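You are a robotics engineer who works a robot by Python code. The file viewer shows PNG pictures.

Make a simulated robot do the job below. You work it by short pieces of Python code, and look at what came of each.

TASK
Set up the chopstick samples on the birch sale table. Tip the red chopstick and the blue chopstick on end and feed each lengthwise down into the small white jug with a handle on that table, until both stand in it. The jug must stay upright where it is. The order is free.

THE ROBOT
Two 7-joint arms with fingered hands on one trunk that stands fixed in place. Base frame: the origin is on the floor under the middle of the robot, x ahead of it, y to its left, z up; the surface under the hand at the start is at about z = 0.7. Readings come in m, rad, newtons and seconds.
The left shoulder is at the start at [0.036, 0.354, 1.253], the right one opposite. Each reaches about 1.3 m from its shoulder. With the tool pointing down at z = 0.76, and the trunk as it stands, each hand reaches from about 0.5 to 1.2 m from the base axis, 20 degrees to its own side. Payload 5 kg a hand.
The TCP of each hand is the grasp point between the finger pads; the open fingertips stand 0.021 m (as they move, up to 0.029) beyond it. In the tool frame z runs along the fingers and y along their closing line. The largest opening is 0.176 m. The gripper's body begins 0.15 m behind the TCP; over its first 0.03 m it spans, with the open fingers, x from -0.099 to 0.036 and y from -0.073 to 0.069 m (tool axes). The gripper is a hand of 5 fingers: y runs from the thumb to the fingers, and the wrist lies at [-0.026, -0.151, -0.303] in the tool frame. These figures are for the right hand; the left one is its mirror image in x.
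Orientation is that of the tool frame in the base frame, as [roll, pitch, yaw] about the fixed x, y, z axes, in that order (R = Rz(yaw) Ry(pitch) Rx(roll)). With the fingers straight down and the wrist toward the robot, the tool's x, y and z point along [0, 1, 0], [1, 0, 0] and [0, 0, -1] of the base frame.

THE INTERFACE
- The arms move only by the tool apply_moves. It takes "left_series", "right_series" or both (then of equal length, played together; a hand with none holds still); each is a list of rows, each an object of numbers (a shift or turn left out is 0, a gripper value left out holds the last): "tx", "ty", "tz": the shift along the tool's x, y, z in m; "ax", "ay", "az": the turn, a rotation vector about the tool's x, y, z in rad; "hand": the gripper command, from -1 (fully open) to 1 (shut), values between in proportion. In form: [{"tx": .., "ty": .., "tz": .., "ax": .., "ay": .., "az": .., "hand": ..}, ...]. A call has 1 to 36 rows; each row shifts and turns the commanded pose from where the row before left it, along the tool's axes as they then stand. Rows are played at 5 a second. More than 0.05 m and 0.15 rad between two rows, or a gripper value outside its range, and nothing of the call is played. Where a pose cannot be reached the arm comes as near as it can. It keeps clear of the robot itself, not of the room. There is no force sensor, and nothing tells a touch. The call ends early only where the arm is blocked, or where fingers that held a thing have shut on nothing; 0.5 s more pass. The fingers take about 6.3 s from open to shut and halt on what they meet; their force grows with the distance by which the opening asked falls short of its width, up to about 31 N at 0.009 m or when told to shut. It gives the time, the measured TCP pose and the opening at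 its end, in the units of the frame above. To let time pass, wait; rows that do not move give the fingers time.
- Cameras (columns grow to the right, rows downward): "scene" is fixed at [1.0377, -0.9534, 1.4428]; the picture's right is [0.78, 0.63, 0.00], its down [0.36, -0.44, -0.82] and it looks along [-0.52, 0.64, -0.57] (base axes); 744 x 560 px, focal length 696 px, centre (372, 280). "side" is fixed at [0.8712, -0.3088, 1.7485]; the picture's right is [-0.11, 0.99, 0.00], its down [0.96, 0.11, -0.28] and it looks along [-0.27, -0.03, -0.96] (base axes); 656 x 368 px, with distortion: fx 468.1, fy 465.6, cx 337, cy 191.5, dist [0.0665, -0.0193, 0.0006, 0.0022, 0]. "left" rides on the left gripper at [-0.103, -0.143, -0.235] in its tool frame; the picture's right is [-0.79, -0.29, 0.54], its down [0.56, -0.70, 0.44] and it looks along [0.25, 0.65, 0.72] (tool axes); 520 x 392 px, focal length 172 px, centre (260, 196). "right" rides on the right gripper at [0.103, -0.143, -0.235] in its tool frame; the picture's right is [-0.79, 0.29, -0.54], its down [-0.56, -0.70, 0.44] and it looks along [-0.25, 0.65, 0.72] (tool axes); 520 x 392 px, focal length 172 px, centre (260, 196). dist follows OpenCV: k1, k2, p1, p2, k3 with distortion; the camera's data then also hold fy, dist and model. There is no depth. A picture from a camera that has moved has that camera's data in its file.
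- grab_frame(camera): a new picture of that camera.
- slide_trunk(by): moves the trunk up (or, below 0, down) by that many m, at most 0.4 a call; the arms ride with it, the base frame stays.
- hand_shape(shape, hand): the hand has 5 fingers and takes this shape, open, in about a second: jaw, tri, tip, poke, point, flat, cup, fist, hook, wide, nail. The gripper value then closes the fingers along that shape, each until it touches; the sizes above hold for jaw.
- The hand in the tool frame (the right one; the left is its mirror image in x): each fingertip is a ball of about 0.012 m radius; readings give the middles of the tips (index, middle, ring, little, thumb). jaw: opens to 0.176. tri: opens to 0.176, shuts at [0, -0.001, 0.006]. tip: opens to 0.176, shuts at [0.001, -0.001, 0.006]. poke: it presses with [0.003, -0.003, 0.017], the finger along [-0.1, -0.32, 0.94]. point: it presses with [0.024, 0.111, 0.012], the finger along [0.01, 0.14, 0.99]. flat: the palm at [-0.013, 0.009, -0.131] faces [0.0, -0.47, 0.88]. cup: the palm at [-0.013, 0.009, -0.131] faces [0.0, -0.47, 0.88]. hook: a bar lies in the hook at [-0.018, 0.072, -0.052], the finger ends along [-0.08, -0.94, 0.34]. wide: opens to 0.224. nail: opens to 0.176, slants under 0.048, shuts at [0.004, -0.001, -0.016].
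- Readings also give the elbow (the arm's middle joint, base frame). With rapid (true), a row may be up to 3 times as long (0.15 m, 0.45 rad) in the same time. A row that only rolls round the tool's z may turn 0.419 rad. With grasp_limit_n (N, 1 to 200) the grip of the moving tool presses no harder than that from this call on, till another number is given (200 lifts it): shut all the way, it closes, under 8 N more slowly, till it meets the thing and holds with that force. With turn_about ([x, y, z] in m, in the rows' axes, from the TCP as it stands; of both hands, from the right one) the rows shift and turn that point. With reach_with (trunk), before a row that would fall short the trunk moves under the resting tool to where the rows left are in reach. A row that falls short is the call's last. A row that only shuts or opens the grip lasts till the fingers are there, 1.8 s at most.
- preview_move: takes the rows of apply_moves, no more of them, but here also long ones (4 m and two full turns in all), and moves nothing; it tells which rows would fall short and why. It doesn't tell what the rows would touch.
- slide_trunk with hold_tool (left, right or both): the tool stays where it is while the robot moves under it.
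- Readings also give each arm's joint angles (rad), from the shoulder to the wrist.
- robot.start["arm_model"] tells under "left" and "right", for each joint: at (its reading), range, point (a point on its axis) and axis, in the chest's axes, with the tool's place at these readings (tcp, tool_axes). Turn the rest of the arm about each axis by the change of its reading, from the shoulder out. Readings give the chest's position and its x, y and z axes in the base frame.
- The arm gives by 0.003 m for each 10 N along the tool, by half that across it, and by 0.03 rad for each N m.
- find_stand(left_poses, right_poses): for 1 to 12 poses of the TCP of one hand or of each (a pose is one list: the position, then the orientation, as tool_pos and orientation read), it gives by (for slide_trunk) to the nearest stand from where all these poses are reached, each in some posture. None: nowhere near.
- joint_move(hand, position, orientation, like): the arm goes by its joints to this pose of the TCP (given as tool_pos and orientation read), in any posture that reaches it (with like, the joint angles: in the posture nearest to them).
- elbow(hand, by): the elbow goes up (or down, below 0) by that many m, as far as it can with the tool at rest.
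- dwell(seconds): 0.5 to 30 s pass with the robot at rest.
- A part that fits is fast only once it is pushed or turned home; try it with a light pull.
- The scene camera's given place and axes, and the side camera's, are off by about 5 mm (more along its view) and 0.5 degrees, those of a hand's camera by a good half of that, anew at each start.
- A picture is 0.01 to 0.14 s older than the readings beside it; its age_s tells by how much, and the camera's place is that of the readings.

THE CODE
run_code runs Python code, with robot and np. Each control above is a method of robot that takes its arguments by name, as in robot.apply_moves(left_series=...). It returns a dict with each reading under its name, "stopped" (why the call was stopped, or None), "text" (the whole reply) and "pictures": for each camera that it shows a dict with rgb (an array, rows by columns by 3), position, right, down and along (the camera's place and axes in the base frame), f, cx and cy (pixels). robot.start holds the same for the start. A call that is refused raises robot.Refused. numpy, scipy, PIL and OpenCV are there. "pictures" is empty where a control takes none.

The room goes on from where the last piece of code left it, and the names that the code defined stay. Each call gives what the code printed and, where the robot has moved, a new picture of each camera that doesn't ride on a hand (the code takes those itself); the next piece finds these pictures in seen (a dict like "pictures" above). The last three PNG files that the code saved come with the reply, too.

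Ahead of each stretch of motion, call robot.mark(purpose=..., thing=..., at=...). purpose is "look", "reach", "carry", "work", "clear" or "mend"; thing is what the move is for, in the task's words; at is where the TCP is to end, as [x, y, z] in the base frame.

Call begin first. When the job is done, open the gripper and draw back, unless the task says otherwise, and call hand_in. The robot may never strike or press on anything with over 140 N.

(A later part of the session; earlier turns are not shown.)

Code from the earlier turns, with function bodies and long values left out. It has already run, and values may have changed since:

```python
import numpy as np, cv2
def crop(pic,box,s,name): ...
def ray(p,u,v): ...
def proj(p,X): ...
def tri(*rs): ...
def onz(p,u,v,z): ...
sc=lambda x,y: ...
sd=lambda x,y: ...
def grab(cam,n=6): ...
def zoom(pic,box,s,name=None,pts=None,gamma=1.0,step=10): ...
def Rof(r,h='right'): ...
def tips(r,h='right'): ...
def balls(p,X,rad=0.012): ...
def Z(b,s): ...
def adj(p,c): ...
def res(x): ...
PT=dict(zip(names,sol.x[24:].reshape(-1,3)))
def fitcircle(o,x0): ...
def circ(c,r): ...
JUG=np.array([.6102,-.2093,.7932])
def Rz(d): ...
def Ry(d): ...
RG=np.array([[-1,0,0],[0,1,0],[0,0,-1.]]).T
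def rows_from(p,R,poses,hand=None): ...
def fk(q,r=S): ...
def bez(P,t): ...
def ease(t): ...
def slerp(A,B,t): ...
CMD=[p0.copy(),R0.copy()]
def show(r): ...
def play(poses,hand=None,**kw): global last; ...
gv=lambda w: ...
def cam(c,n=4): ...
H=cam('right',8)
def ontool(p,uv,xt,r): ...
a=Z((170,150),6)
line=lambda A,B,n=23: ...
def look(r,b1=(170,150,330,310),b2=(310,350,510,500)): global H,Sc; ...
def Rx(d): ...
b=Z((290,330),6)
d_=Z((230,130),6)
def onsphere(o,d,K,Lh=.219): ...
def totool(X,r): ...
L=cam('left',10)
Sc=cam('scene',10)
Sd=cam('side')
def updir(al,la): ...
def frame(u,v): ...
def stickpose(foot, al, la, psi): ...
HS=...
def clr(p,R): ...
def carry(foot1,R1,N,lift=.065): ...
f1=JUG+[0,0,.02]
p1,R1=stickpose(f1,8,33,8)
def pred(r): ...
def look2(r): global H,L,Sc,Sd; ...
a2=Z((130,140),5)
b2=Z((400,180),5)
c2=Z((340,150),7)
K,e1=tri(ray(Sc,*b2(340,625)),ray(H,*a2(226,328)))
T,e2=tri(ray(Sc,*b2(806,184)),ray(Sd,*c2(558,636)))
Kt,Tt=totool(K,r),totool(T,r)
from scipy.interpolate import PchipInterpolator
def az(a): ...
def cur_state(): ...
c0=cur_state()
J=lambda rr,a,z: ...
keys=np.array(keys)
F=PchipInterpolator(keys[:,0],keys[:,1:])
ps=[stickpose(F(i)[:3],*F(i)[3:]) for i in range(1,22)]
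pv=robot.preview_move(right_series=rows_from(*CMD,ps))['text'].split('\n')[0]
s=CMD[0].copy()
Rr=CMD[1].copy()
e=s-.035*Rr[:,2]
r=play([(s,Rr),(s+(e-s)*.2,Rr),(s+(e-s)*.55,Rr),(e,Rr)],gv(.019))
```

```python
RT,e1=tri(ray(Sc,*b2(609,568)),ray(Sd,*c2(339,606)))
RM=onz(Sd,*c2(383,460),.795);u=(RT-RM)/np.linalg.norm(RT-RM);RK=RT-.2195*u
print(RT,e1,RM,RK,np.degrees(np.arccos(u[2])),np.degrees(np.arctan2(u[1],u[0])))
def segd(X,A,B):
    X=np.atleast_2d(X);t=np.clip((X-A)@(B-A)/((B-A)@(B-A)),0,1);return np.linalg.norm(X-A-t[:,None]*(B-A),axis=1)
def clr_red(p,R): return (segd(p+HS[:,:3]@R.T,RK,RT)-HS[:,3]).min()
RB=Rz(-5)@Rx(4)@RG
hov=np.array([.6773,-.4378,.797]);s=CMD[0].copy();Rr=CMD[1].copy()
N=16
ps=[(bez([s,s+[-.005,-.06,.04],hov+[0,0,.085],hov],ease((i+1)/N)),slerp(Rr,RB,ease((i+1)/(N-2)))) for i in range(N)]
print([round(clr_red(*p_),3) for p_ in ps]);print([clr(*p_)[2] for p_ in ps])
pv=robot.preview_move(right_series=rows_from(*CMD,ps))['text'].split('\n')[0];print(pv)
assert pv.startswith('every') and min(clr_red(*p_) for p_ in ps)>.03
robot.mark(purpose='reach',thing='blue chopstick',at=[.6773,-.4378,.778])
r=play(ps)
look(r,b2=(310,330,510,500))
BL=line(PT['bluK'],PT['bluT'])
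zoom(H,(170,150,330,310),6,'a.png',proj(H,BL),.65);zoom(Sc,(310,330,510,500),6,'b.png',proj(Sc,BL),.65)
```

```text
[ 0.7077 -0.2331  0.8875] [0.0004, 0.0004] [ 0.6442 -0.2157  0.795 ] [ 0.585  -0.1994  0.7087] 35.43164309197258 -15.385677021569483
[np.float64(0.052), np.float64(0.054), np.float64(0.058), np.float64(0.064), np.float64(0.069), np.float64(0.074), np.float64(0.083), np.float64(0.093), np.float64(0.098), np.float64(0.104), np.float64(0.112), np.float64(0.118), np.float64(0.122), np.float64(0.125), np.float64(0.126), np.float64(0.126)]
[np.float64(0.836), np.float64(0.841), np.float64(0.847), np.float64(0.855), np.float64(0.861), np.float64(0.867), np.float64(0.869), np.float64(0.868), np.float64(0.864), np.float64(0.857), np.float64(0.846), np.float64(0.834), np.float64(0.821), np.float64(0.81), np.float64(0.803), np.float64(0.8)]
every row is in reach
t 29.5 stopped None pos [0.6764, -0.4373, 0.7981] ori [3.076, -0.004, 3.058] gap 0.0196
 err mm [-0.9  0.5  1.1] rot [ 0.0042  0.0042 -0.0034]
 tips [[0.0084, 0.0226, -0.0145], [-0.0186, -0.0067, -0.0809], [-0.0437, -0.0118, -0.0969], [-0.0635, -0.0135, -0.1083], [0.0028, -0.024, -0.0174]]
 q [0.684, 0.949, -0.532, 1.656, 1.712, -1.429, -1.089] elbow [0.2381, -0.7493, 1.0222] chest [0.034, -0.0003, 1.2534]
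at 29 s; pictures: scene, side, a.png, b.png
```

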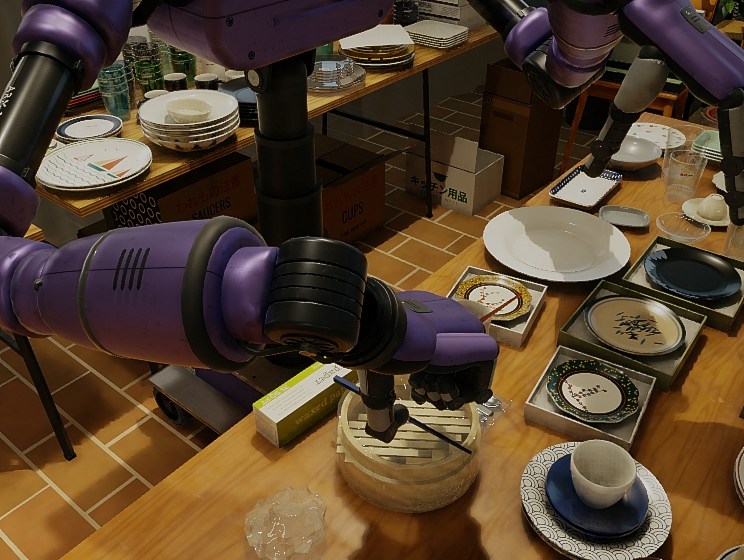

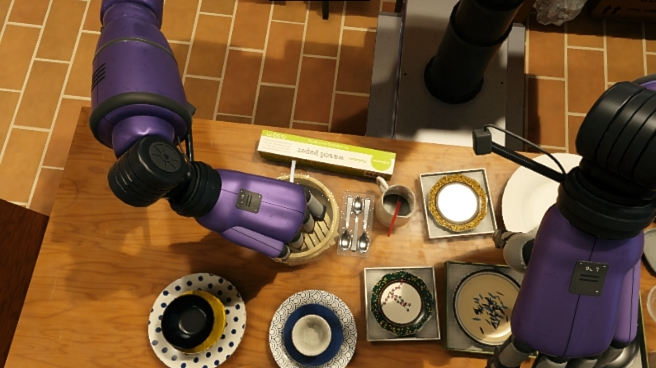

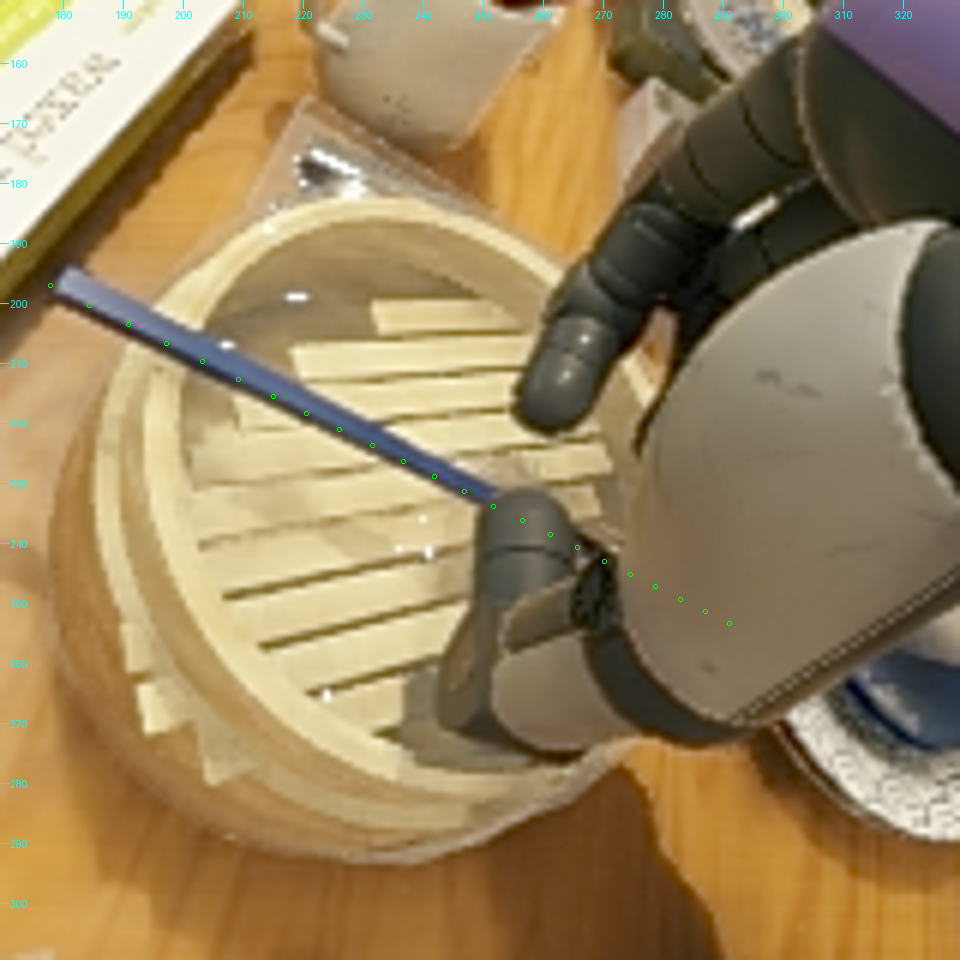

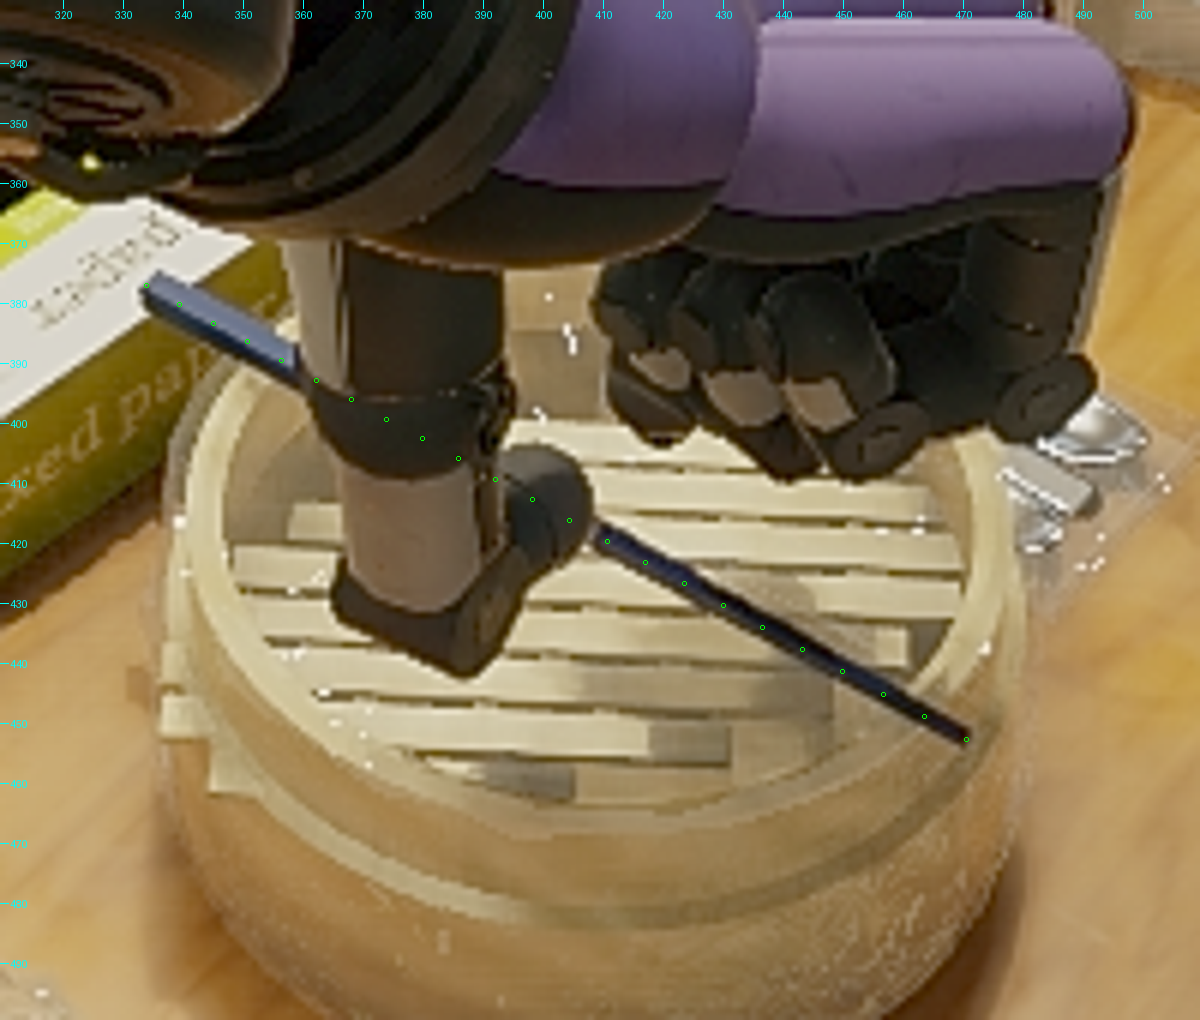

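```python
s=CMD[0].copy();g=np.array([s[0],s[1]+.0007,.7755])
robot.mark(purpose='reach',thing='blue chopstick',at=g.tolist())
r=play([(s+(g-s)*f,RB) for f in (.35,.7,.9,1)])
assert r['stopped'] is None and r['right_tool_pos'][2]<.7805
r=play([(CMD[0],CMD[1])]*2,1.0,grasp_limit_n=5)
look(r,b2=(310,330,510,500))
```

```text
t 30.5 stopped None pos [0.6761, -0.4385, 0.7789] ori [3.075, -0.001, 3.058] gap 0.0202
 err mm [-1.2 -1.4  3.4] rot [ 0.0032  0.0012 -0.0036]
 tips [[0.0069, 0.0217, -0.0138], [-0.0186, -0.0067, -0.0809], [-0.0437, -0.0118, -0.0969], [-0.0635, -0.0135, -0.1083], [0.0031, -0.0233, -0.0163]]
 q [0.663, 0.942, -0.538, 1.642, 1.7, -1.412, -1.112] elbow [0.2364, -0.7442, 1.0173] chest [0.0336, 0.0, 1.2535]
t 32.6 stopped None pos [0.6771, -0.4364, 0.7783] ori [3.073, -0.001, 3.056] gap 0.0007
 err mm [-0.2  0.7  2.8] rot [ 0.0012  0.0011 -0.0016]
 tips [[0.0061, 0.0112, -0.0158], [-0.0156, -0.0068, -0.0945], [-0.0431, -0.0112, -0.107], [-0.0624, -0.0119, -0.1175], [0.003, -0.0142, -0.0167]]
 q [0.663, 0.941, -0.538, 1.644, 1.7, -1.41, -1.11] elbow [0.2379, -0.7445, 1.0176] chest [0.0338, 0.0, 1.2534]
at 33 s; pictures: scene, side, a.png, b.png
```

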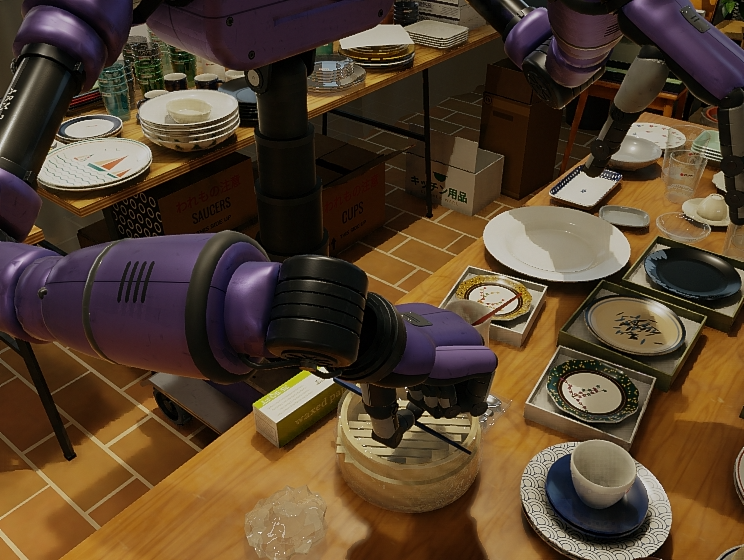

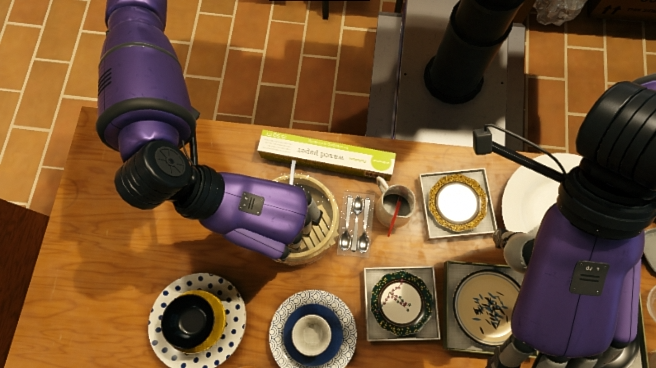

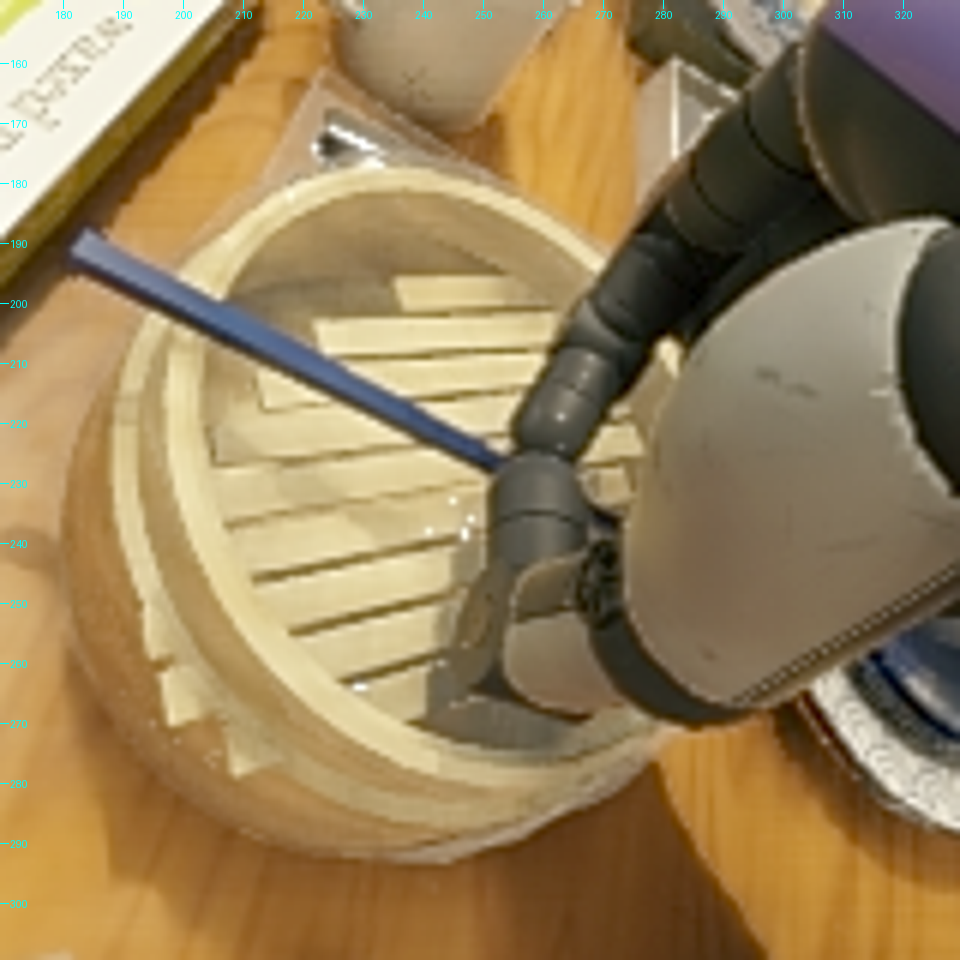

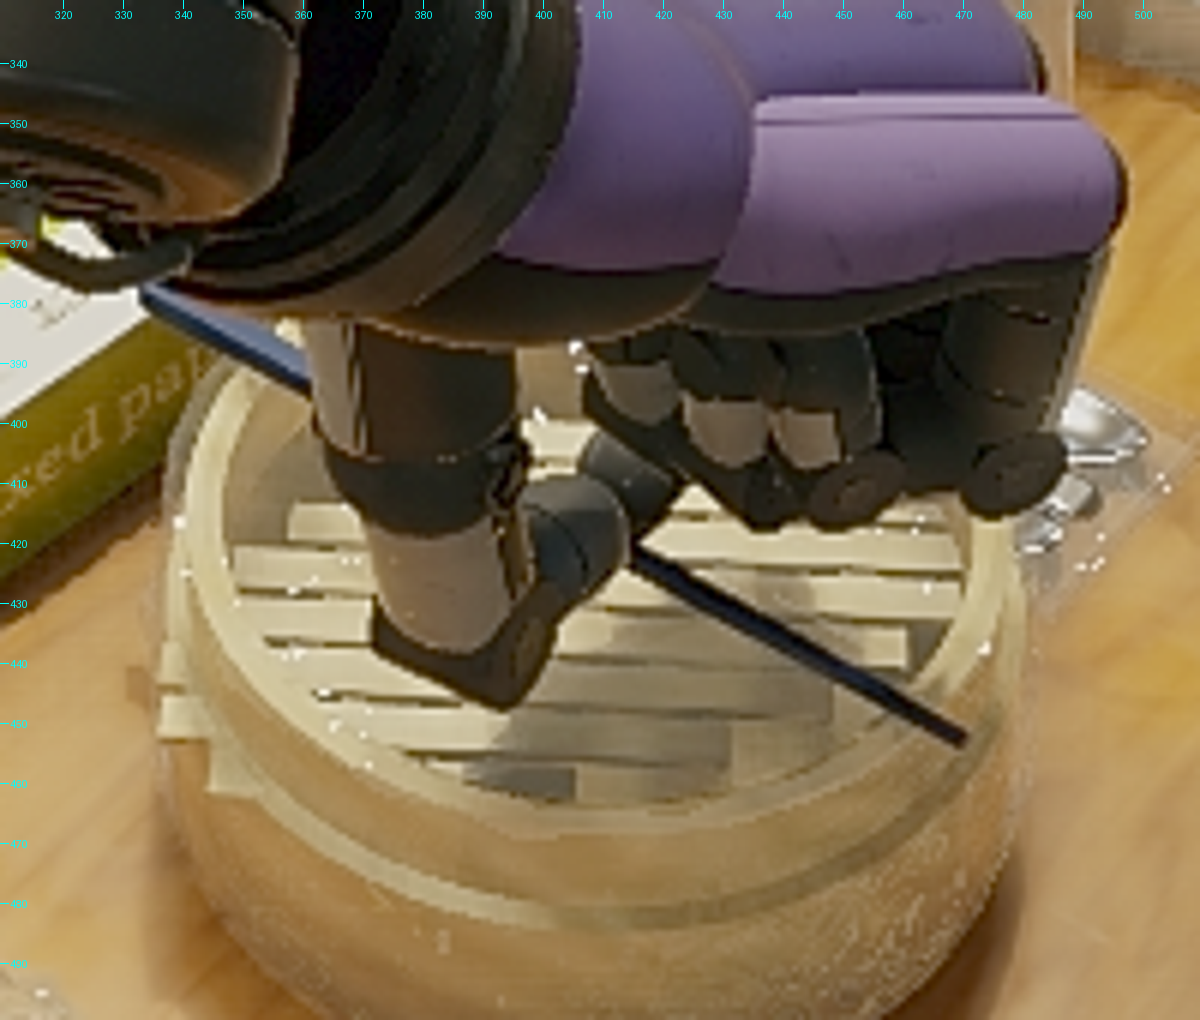

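```python
s=CMD[0].copy()
robot.mark(purpose='carry',thing='blue chopstick',at=(s+[0,0,.044]).tolist())
r=play([(s+[0,0,z],CMD[1]) for z in (.005,.012,.020)])
assert r['stopped'] is None
r=play([(s+[0,0,z],CMD[1]) for z in (.028,.036,.044)],1.0,grasp_limit_n=14)
look(r,b2=(290,330,490,500))
Sd=cam('side');zoom(Sd,(230,130,350,290),6,'c.png')
```

```text
t 33.6 stopped None pos [0.6751, -0.4372, 0.7952] ori [3.074, -0.001, 3.058] gap 0.0
 err mm [-2.2 -0.1 -0.3] rot [ 0.0022  0.0012 -0.0036]
 tips [[0.0061, 0.0112, -0.0158], [-0.0151, -0.0052, -0.1], [-0.0444, -0.0095, -0.112], [-0.0643, -0.0107, -0.1208], [0.0024, -0.0135, -0.0172]]
 q [0.679, 0.948, -0.531, 1.66, 1.707, -1.428, -1.089] elbow [0.2367, -0.7487, 1.0215] chest [0.0341, -0.0001, 1.2534]
t 34.7 stopped None pos [0.6762, -0.4373, 0.8209] ori [3.074, -0.001, 3.058] gap 0.0
 err mm [-1.1 -0.2  1.4] rot [ 0.0022  0.0012 -0.0036]
 tips [[0.0055, 0.011, -0.0141], [-0.0142, -0.0038, -0.1046], [-0.0443, -0.0072, -0.1141], [-0.0649, -0.0093, -0.123], [0.0031, -0.0127, -0.0168]]
 q [0.702, 0.955, -0.52, 1.676, 1.719, -1.45, -1.061] elbow [0.2382, -0.753, 1.0287] chest [0.0341, -0.0004, 1.2533]
at 35 s; pictures: scene, side, a.png, b.png, c.png
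```

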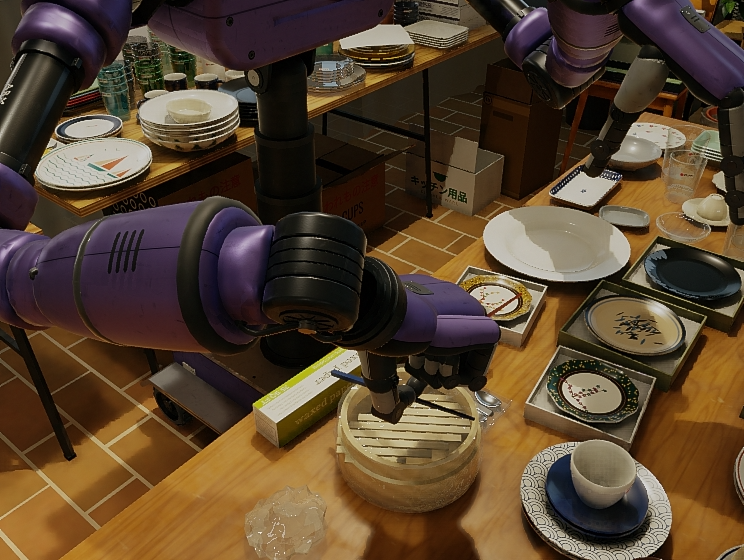

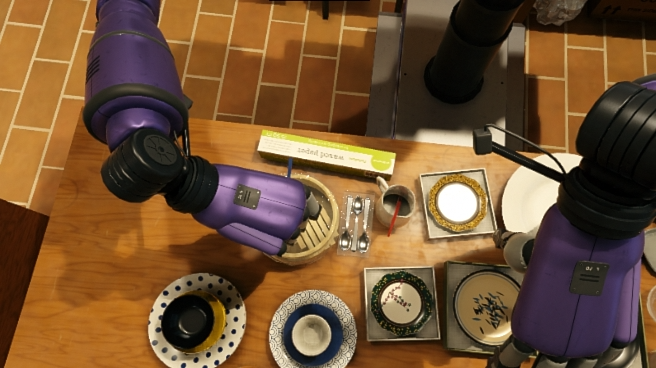

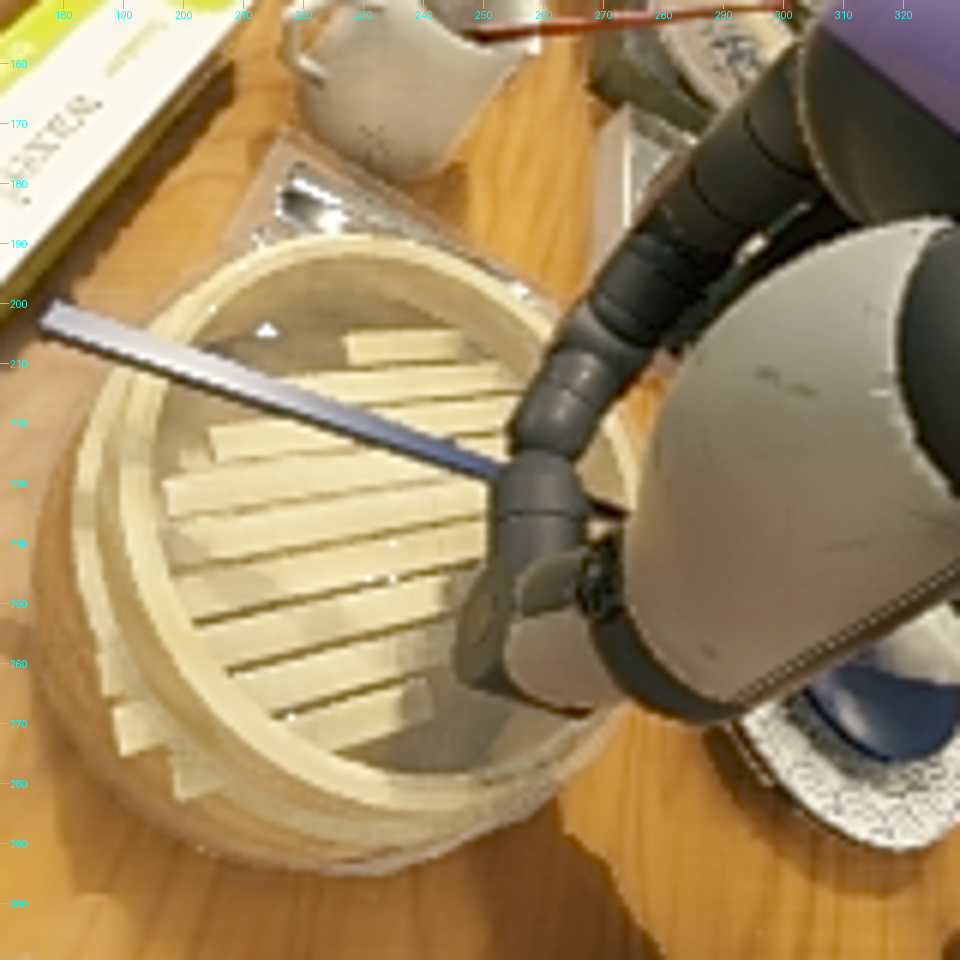

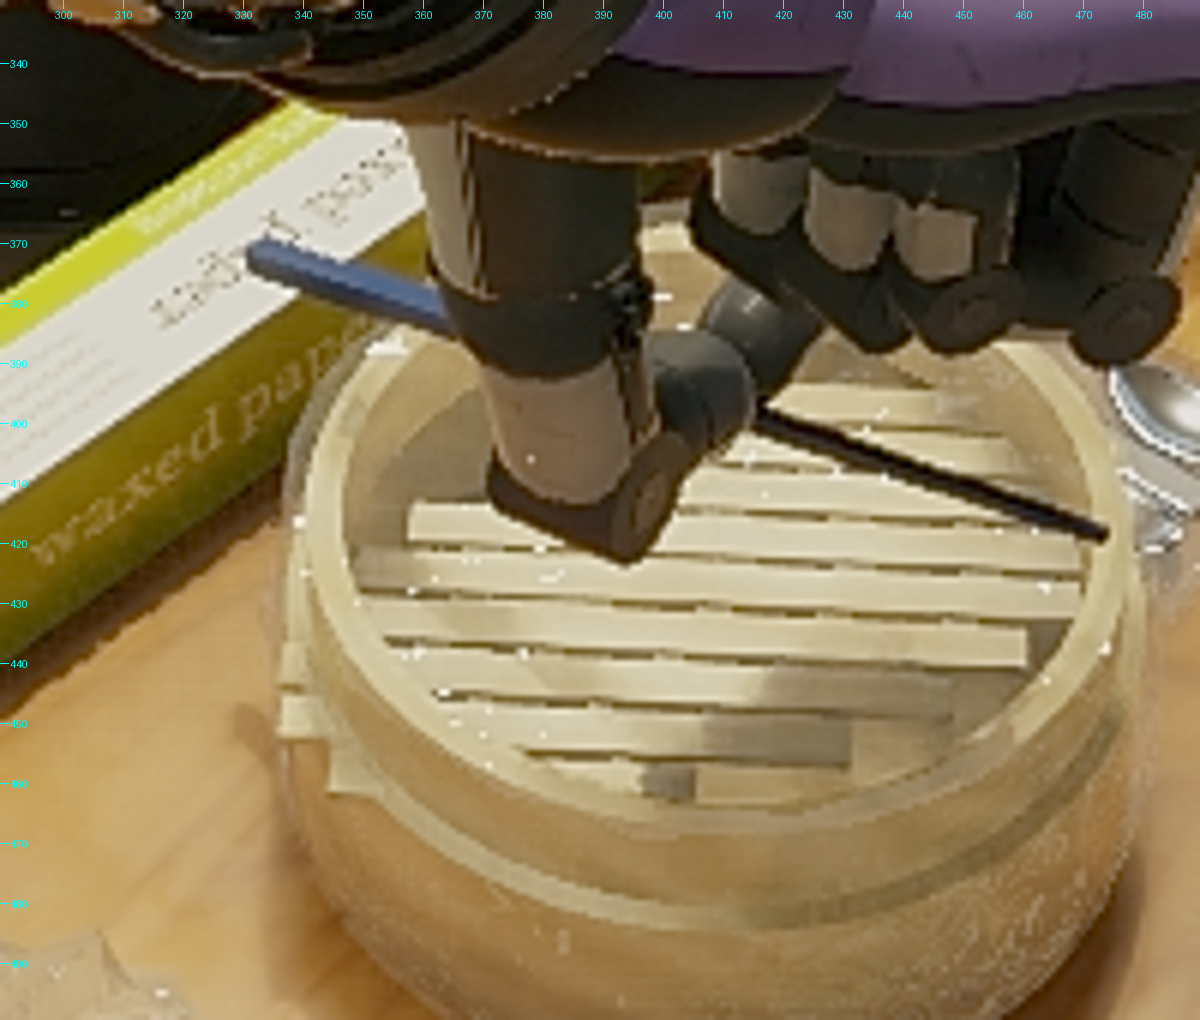

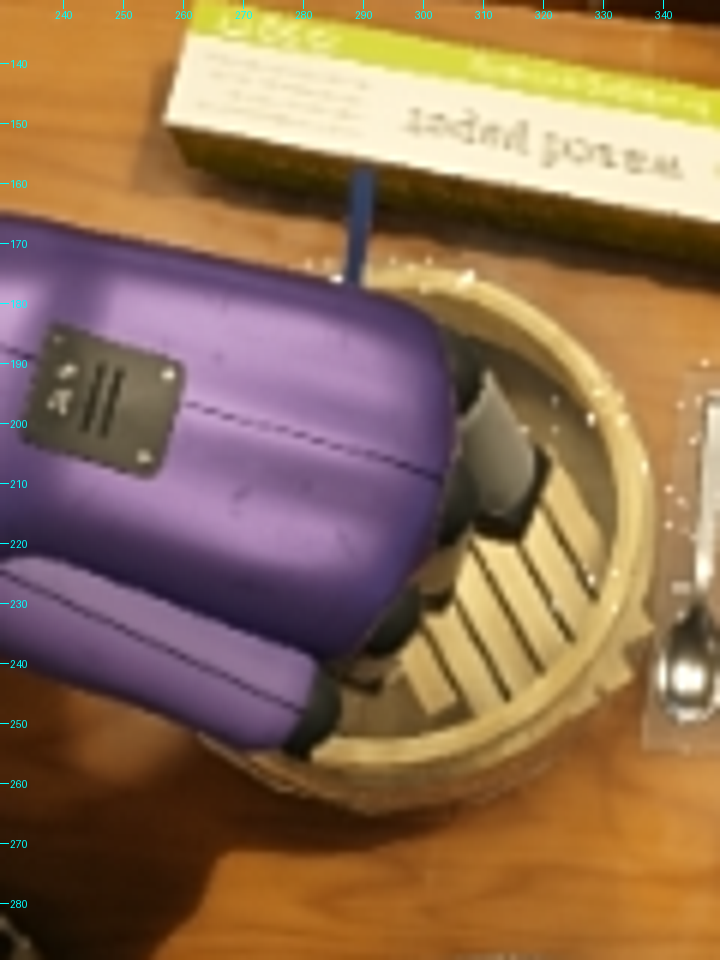

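```python
K,e=tri(ray(Sc,*b(251,259)),ray(Sd,*d_(363,166)),ray(H,*a(46,316)));print(K,e)
T=onsphere(*ray(Sc,*b(1108,535)),K,.2195)[0]
Kt,Tt=totool(K,r)+[-.003,.001,.002],totool(T,r)+[-.003,.001,0];print(Kt,Tt)
dd,nn=az(-15),az(75)
JJ=lambda d,n,z:np.r_[(JUG+d*dd+n*nn)[:2],z]
f1=JJ(.003,-.012,.818);p1,R1=stickpose(f1,0,24,8)
ps=carry(f1,R1,19,.055)
def stick_red(p,R): return segd(p+np.linspace(Kt,Tt,45)@R.T,RK,RT).min()
print([round(float(clr_red(*p_)),3) for p_ in ps]);print([round(float(stick_red(*p_)),3) for p_ in ps]);print([float(clr(*p_)[0]) for p_ in ps])
pv=robot.preview_move(right_series=rows_from(*CMD,ps))['text'].split('\n')[0];print(pv)
assert pv.startswith('every') and min(clr_red(*p_) for p_ in ps)>.03 and min(stick_red(*p_) for p_ in ps)>.02
robot.mark(purpose='carry',thing='blue chopstick',at=p1.tolist())
r=play(ps);look2(r)
```

```text
[ 0.5454 -0.4477  0.8035] [0.0015, 0.0019, 0.0015]
[ 0.1264 -0.0214  0.0181] [-0.0874  0.0149 -0.0175]
[0.124, 0.123, 0.121, 0.118, 0.113, 0.106, 0.098, 0.09, 0.083, 0.07, 0.061, 0.057, 0.057, 0.055, 0.058, 0.061, 0.063, 0.064, 0.065]
[0.209, 0.207, 0.203, 0.197, 0.189, 0.177, 0.162, 0.145, 0.127, 0.108, 0.089, 0.073, 0.062, 0.055, 0.054, 0.05, 0.045, 0.043, 0.042]
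[0.301, 0.298, 0.294, 0.287, 0.277, 0.263, 0.246, 0.225, 0.2, 0.175, 0.152, 0.134, 0.121, 0.115, 0.114, 0.111, 0.109, 0.109, 0.109]
every row is in reach
t 39.0 stopped None pos [0.6653, -0.2216, 0.9346] ori [2.793, 0.947, 2.902] gap 0.0
 err mm [ 0.0091 -0.3326 -0.5158] rot [ 0.0024  0.0049 -0.0011]
 tips [[0.0055, 0.011, -0.0141], [-0.0142, -0.0038, -0.1046], [-0.0443, -0.0072, -0.1141], [-0.0649, -0.0093, -0.123], [0.0031, -0.0127, -0.0168]]
 q [0.257, 0.923, -0.384, 2.395, 0.916, -0.681, -0.935] elbow [0.1302, -0.745, 0.9532] chest [0.0339, -0.0003, 1.2533]
at 39 s; pictures: scene, side, a.png, b.png, c.png
```

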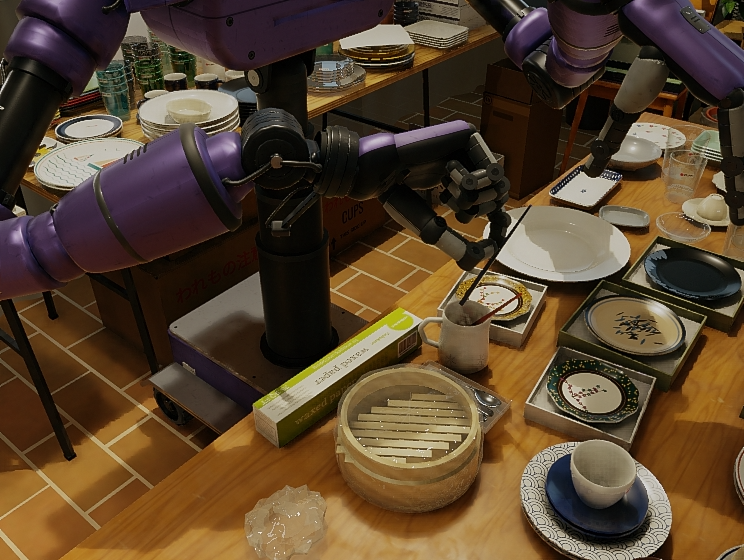

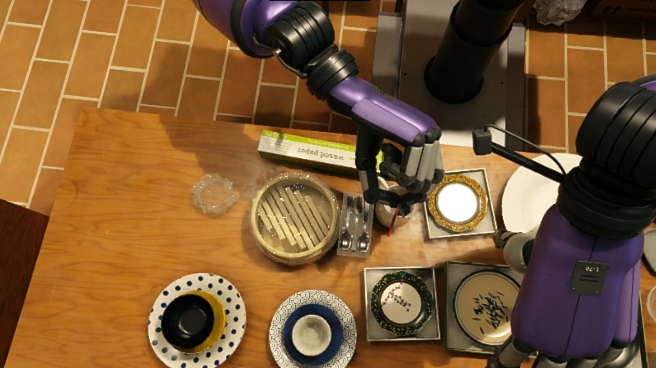

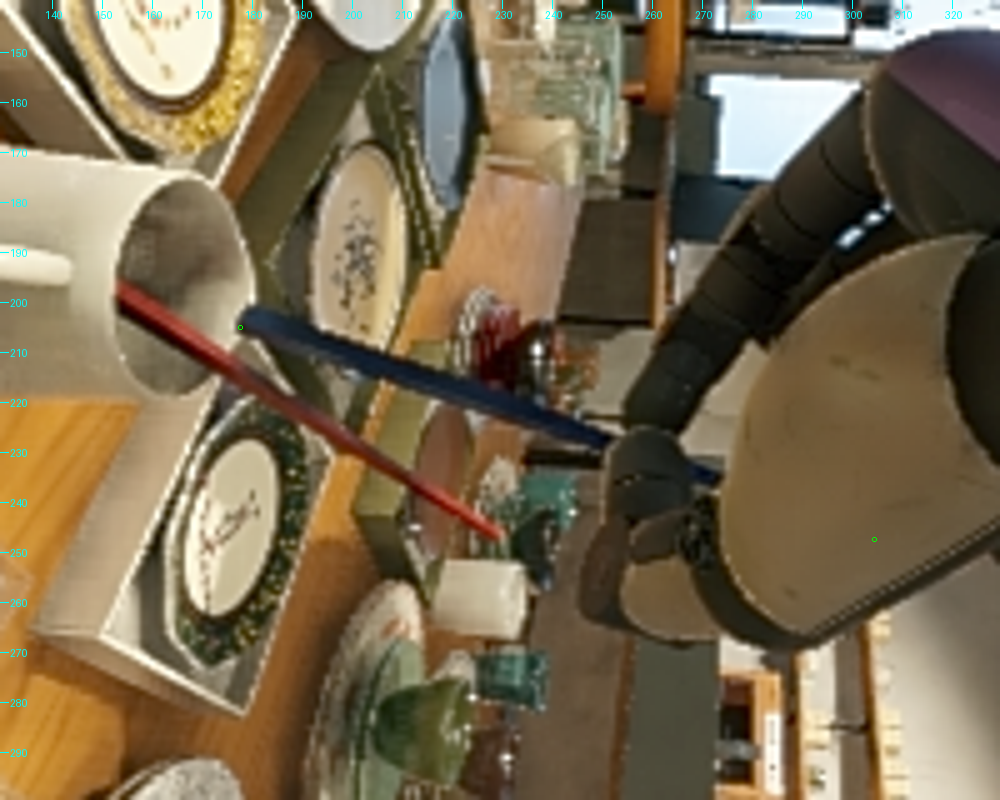

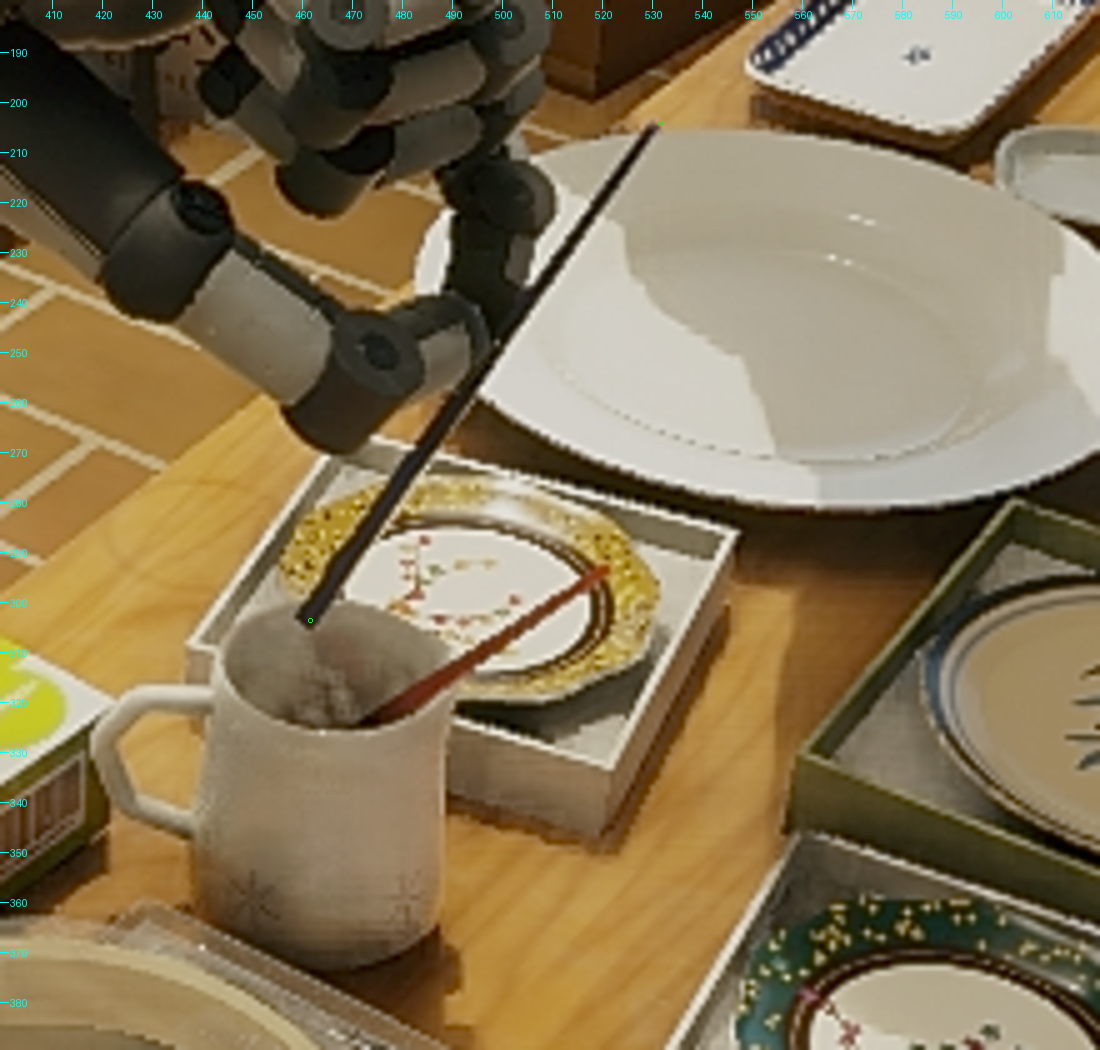

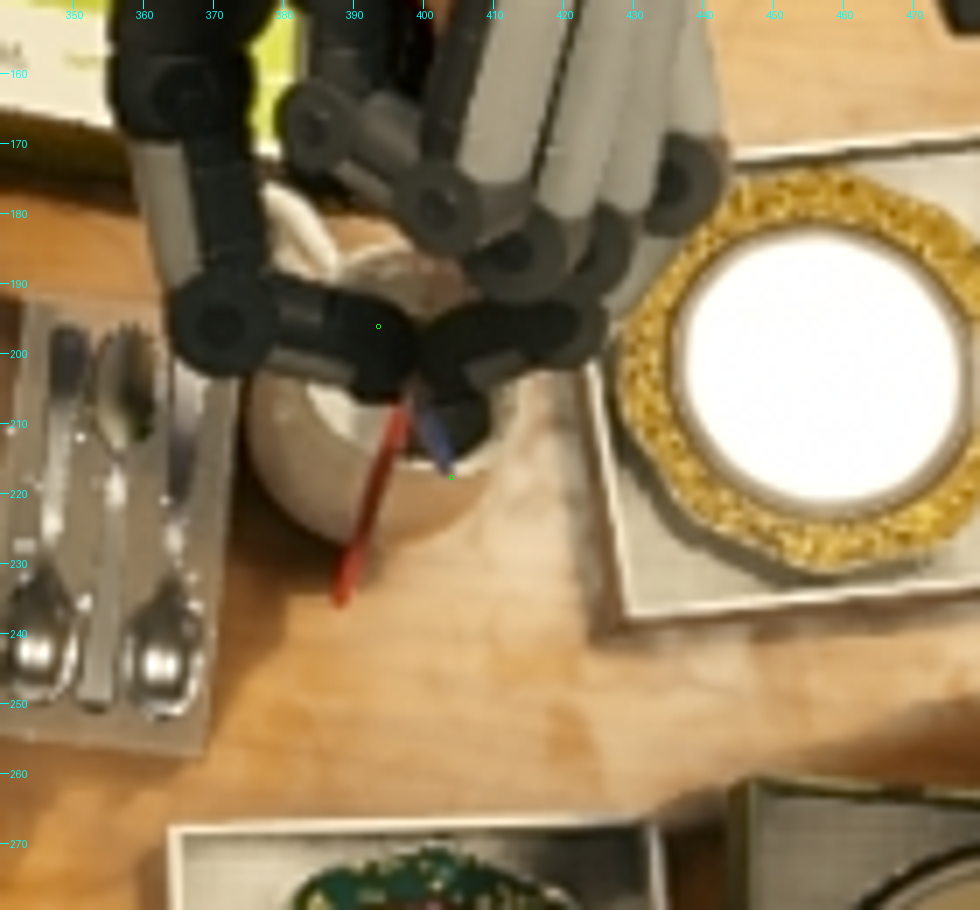

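```python
K,e1=tri(ray(Sc,*b2(305,622)),ray(H,*a2(243,321)));T,e2=tri(ray(Sc,*b2(657,124)),ray(Sd,*c2(448,472)))
print(K,e1,T,e2,np.linalg.norm(K-T),pred(r))
Kt,Tt=totool(K,r),totool(T,r);print(Kt,Tt)
c0=cur_state();print(c0)
keys=np.array([(0,*c0,8),(4,*JJ(.002,-.013,.803),-8,12,12),(13,*JJ(-.014,-.013,.728),-17,13,10),(18,*JJ(-.019,-.011,.7135),-20,25,8)])
F=PchipInterpolator(keys[:,0],keys[:,1:])
ps=[stickpose(F(i)[:3],*F(i)[3:]) for i in range(1,19)]
def rim(p,R):
    A,B=p+R@Kt,p+R@Tt;X=A+(B-A)*(JUG[2]-A[2])/(B-A)[2]
    Hs=p+HS[:,:3]@R.T;ring=circ(JUG,.035)
    return round(float(np.linalg.norm(X-JUG)),3),round(float((np.linalg.norm(Hs[:,None]-ring[None],axis=2)-HS[:,3:]).min()),3)
print([round(float(clr_red(*p_)),3) for p_ in ps]);print([round(float(stick_red(*p_)),3) for p_ in ps]);print([rim(*p_) for p_ in ps]);print(clr(*ps[13]))
pv=robot.preview_move(right_series=rows_from(*CMD,ps))['text'].split('\n')[0];print(pv)
assert pv.startswith('every') and min(clr_red(*p_) for p_ in ps)>.008 and min(stick_red(*p_) for p_ in ps)>.01 and max(rim(*p_)[0] for p_ in ps)<.026 and min(rim(*p_)[1] for p_ in ps)>.012
robot.mark(purpose='carry',thing='blue chopstick',at=ps[-1][0].tolist())
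r=play(ps);print(pred(r));look2(r)
```

```text
[ 0.6078 -0.2219  0.8176] [0.0014, 0.0014] [ 0.6989 -0.2226  1.0181] [0.0003, 0.0003] 0.2202793002759208 [[ 0.6094 -0.2223  0.8178]
 [ 0.6998 -0.2218  1.0181]]
[ 0.1276 -0.021   0.0169] [-0.087   0.0142 -0.0184]
[ 0.6084 -0.2213  0.8178 -0.7287 24.1513]
[0.071, 0.077, 0.08, 0.08, 0.077, 0.074, 0.07, 0.067, 0.063, 0.06, 0.057, 0.054, 0.052, 0.049, 0.044, 0.038, 0.031, 0.024]
[0.041, 0.039, 0.037, 0.035, 0.032, 0.029, 0.026, 0.023, 0.02, 0.018, 0.017, 0.016, 0.016, 0.016, 0.015, 0.015, 0.015, 0.014]
[(0.015, 0.13), (0.014, 0.128), (0.013, 0.125), (0.013, 0.12), (0.013, 0.114), (0.013, 0.106), (0.013, 0.097), (0.013, 0.087), (0.013, 0.077), (0.013, 0.068), (0.013, 0.059), (0.014, 0.052), (0.014, 0.047), (0.014, 0.043), (0.014, 0.04), (0.016, 0.035), (0.019, 0.031), (0.023, 0.028)]
(np.float64(0.166), np.float64(0.182), np.float64(0.771), array([ 0.386, -0.39 ,  0.806]))
every row is in reach
t 43.1 stopped None pos [0.6427, -0.2331, 0.8306] ori [2.595, 0.912, 2.694] gap 0.0
 err mm [-1.7119  0.0539  0.4695] rot [ 0.0016  0.008  -0.0084]
 tips [[0.0055, 0.011, -0.0141], [-0.0142, -0.0038, -0.1046], [-0.0443, -0.0072, -0.1141], [-0.0649, -0.0093, -0.123], [0.0031, -0.0127, -0.0168]]
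 q [-0.026, 0.894, -0.367, 2.295, 0.92, -0.363, -1.103] elbow [0.0415, -0.7346, 0.9308] chest [0.0337, -0.0007, 1.2542]
[[ 0.5864 -0.2162  0.7142]
 [ 0.6754 -0.246   0.9135]]
at 43 s; pictures: scene, side, a.png, b.png, c.png
```

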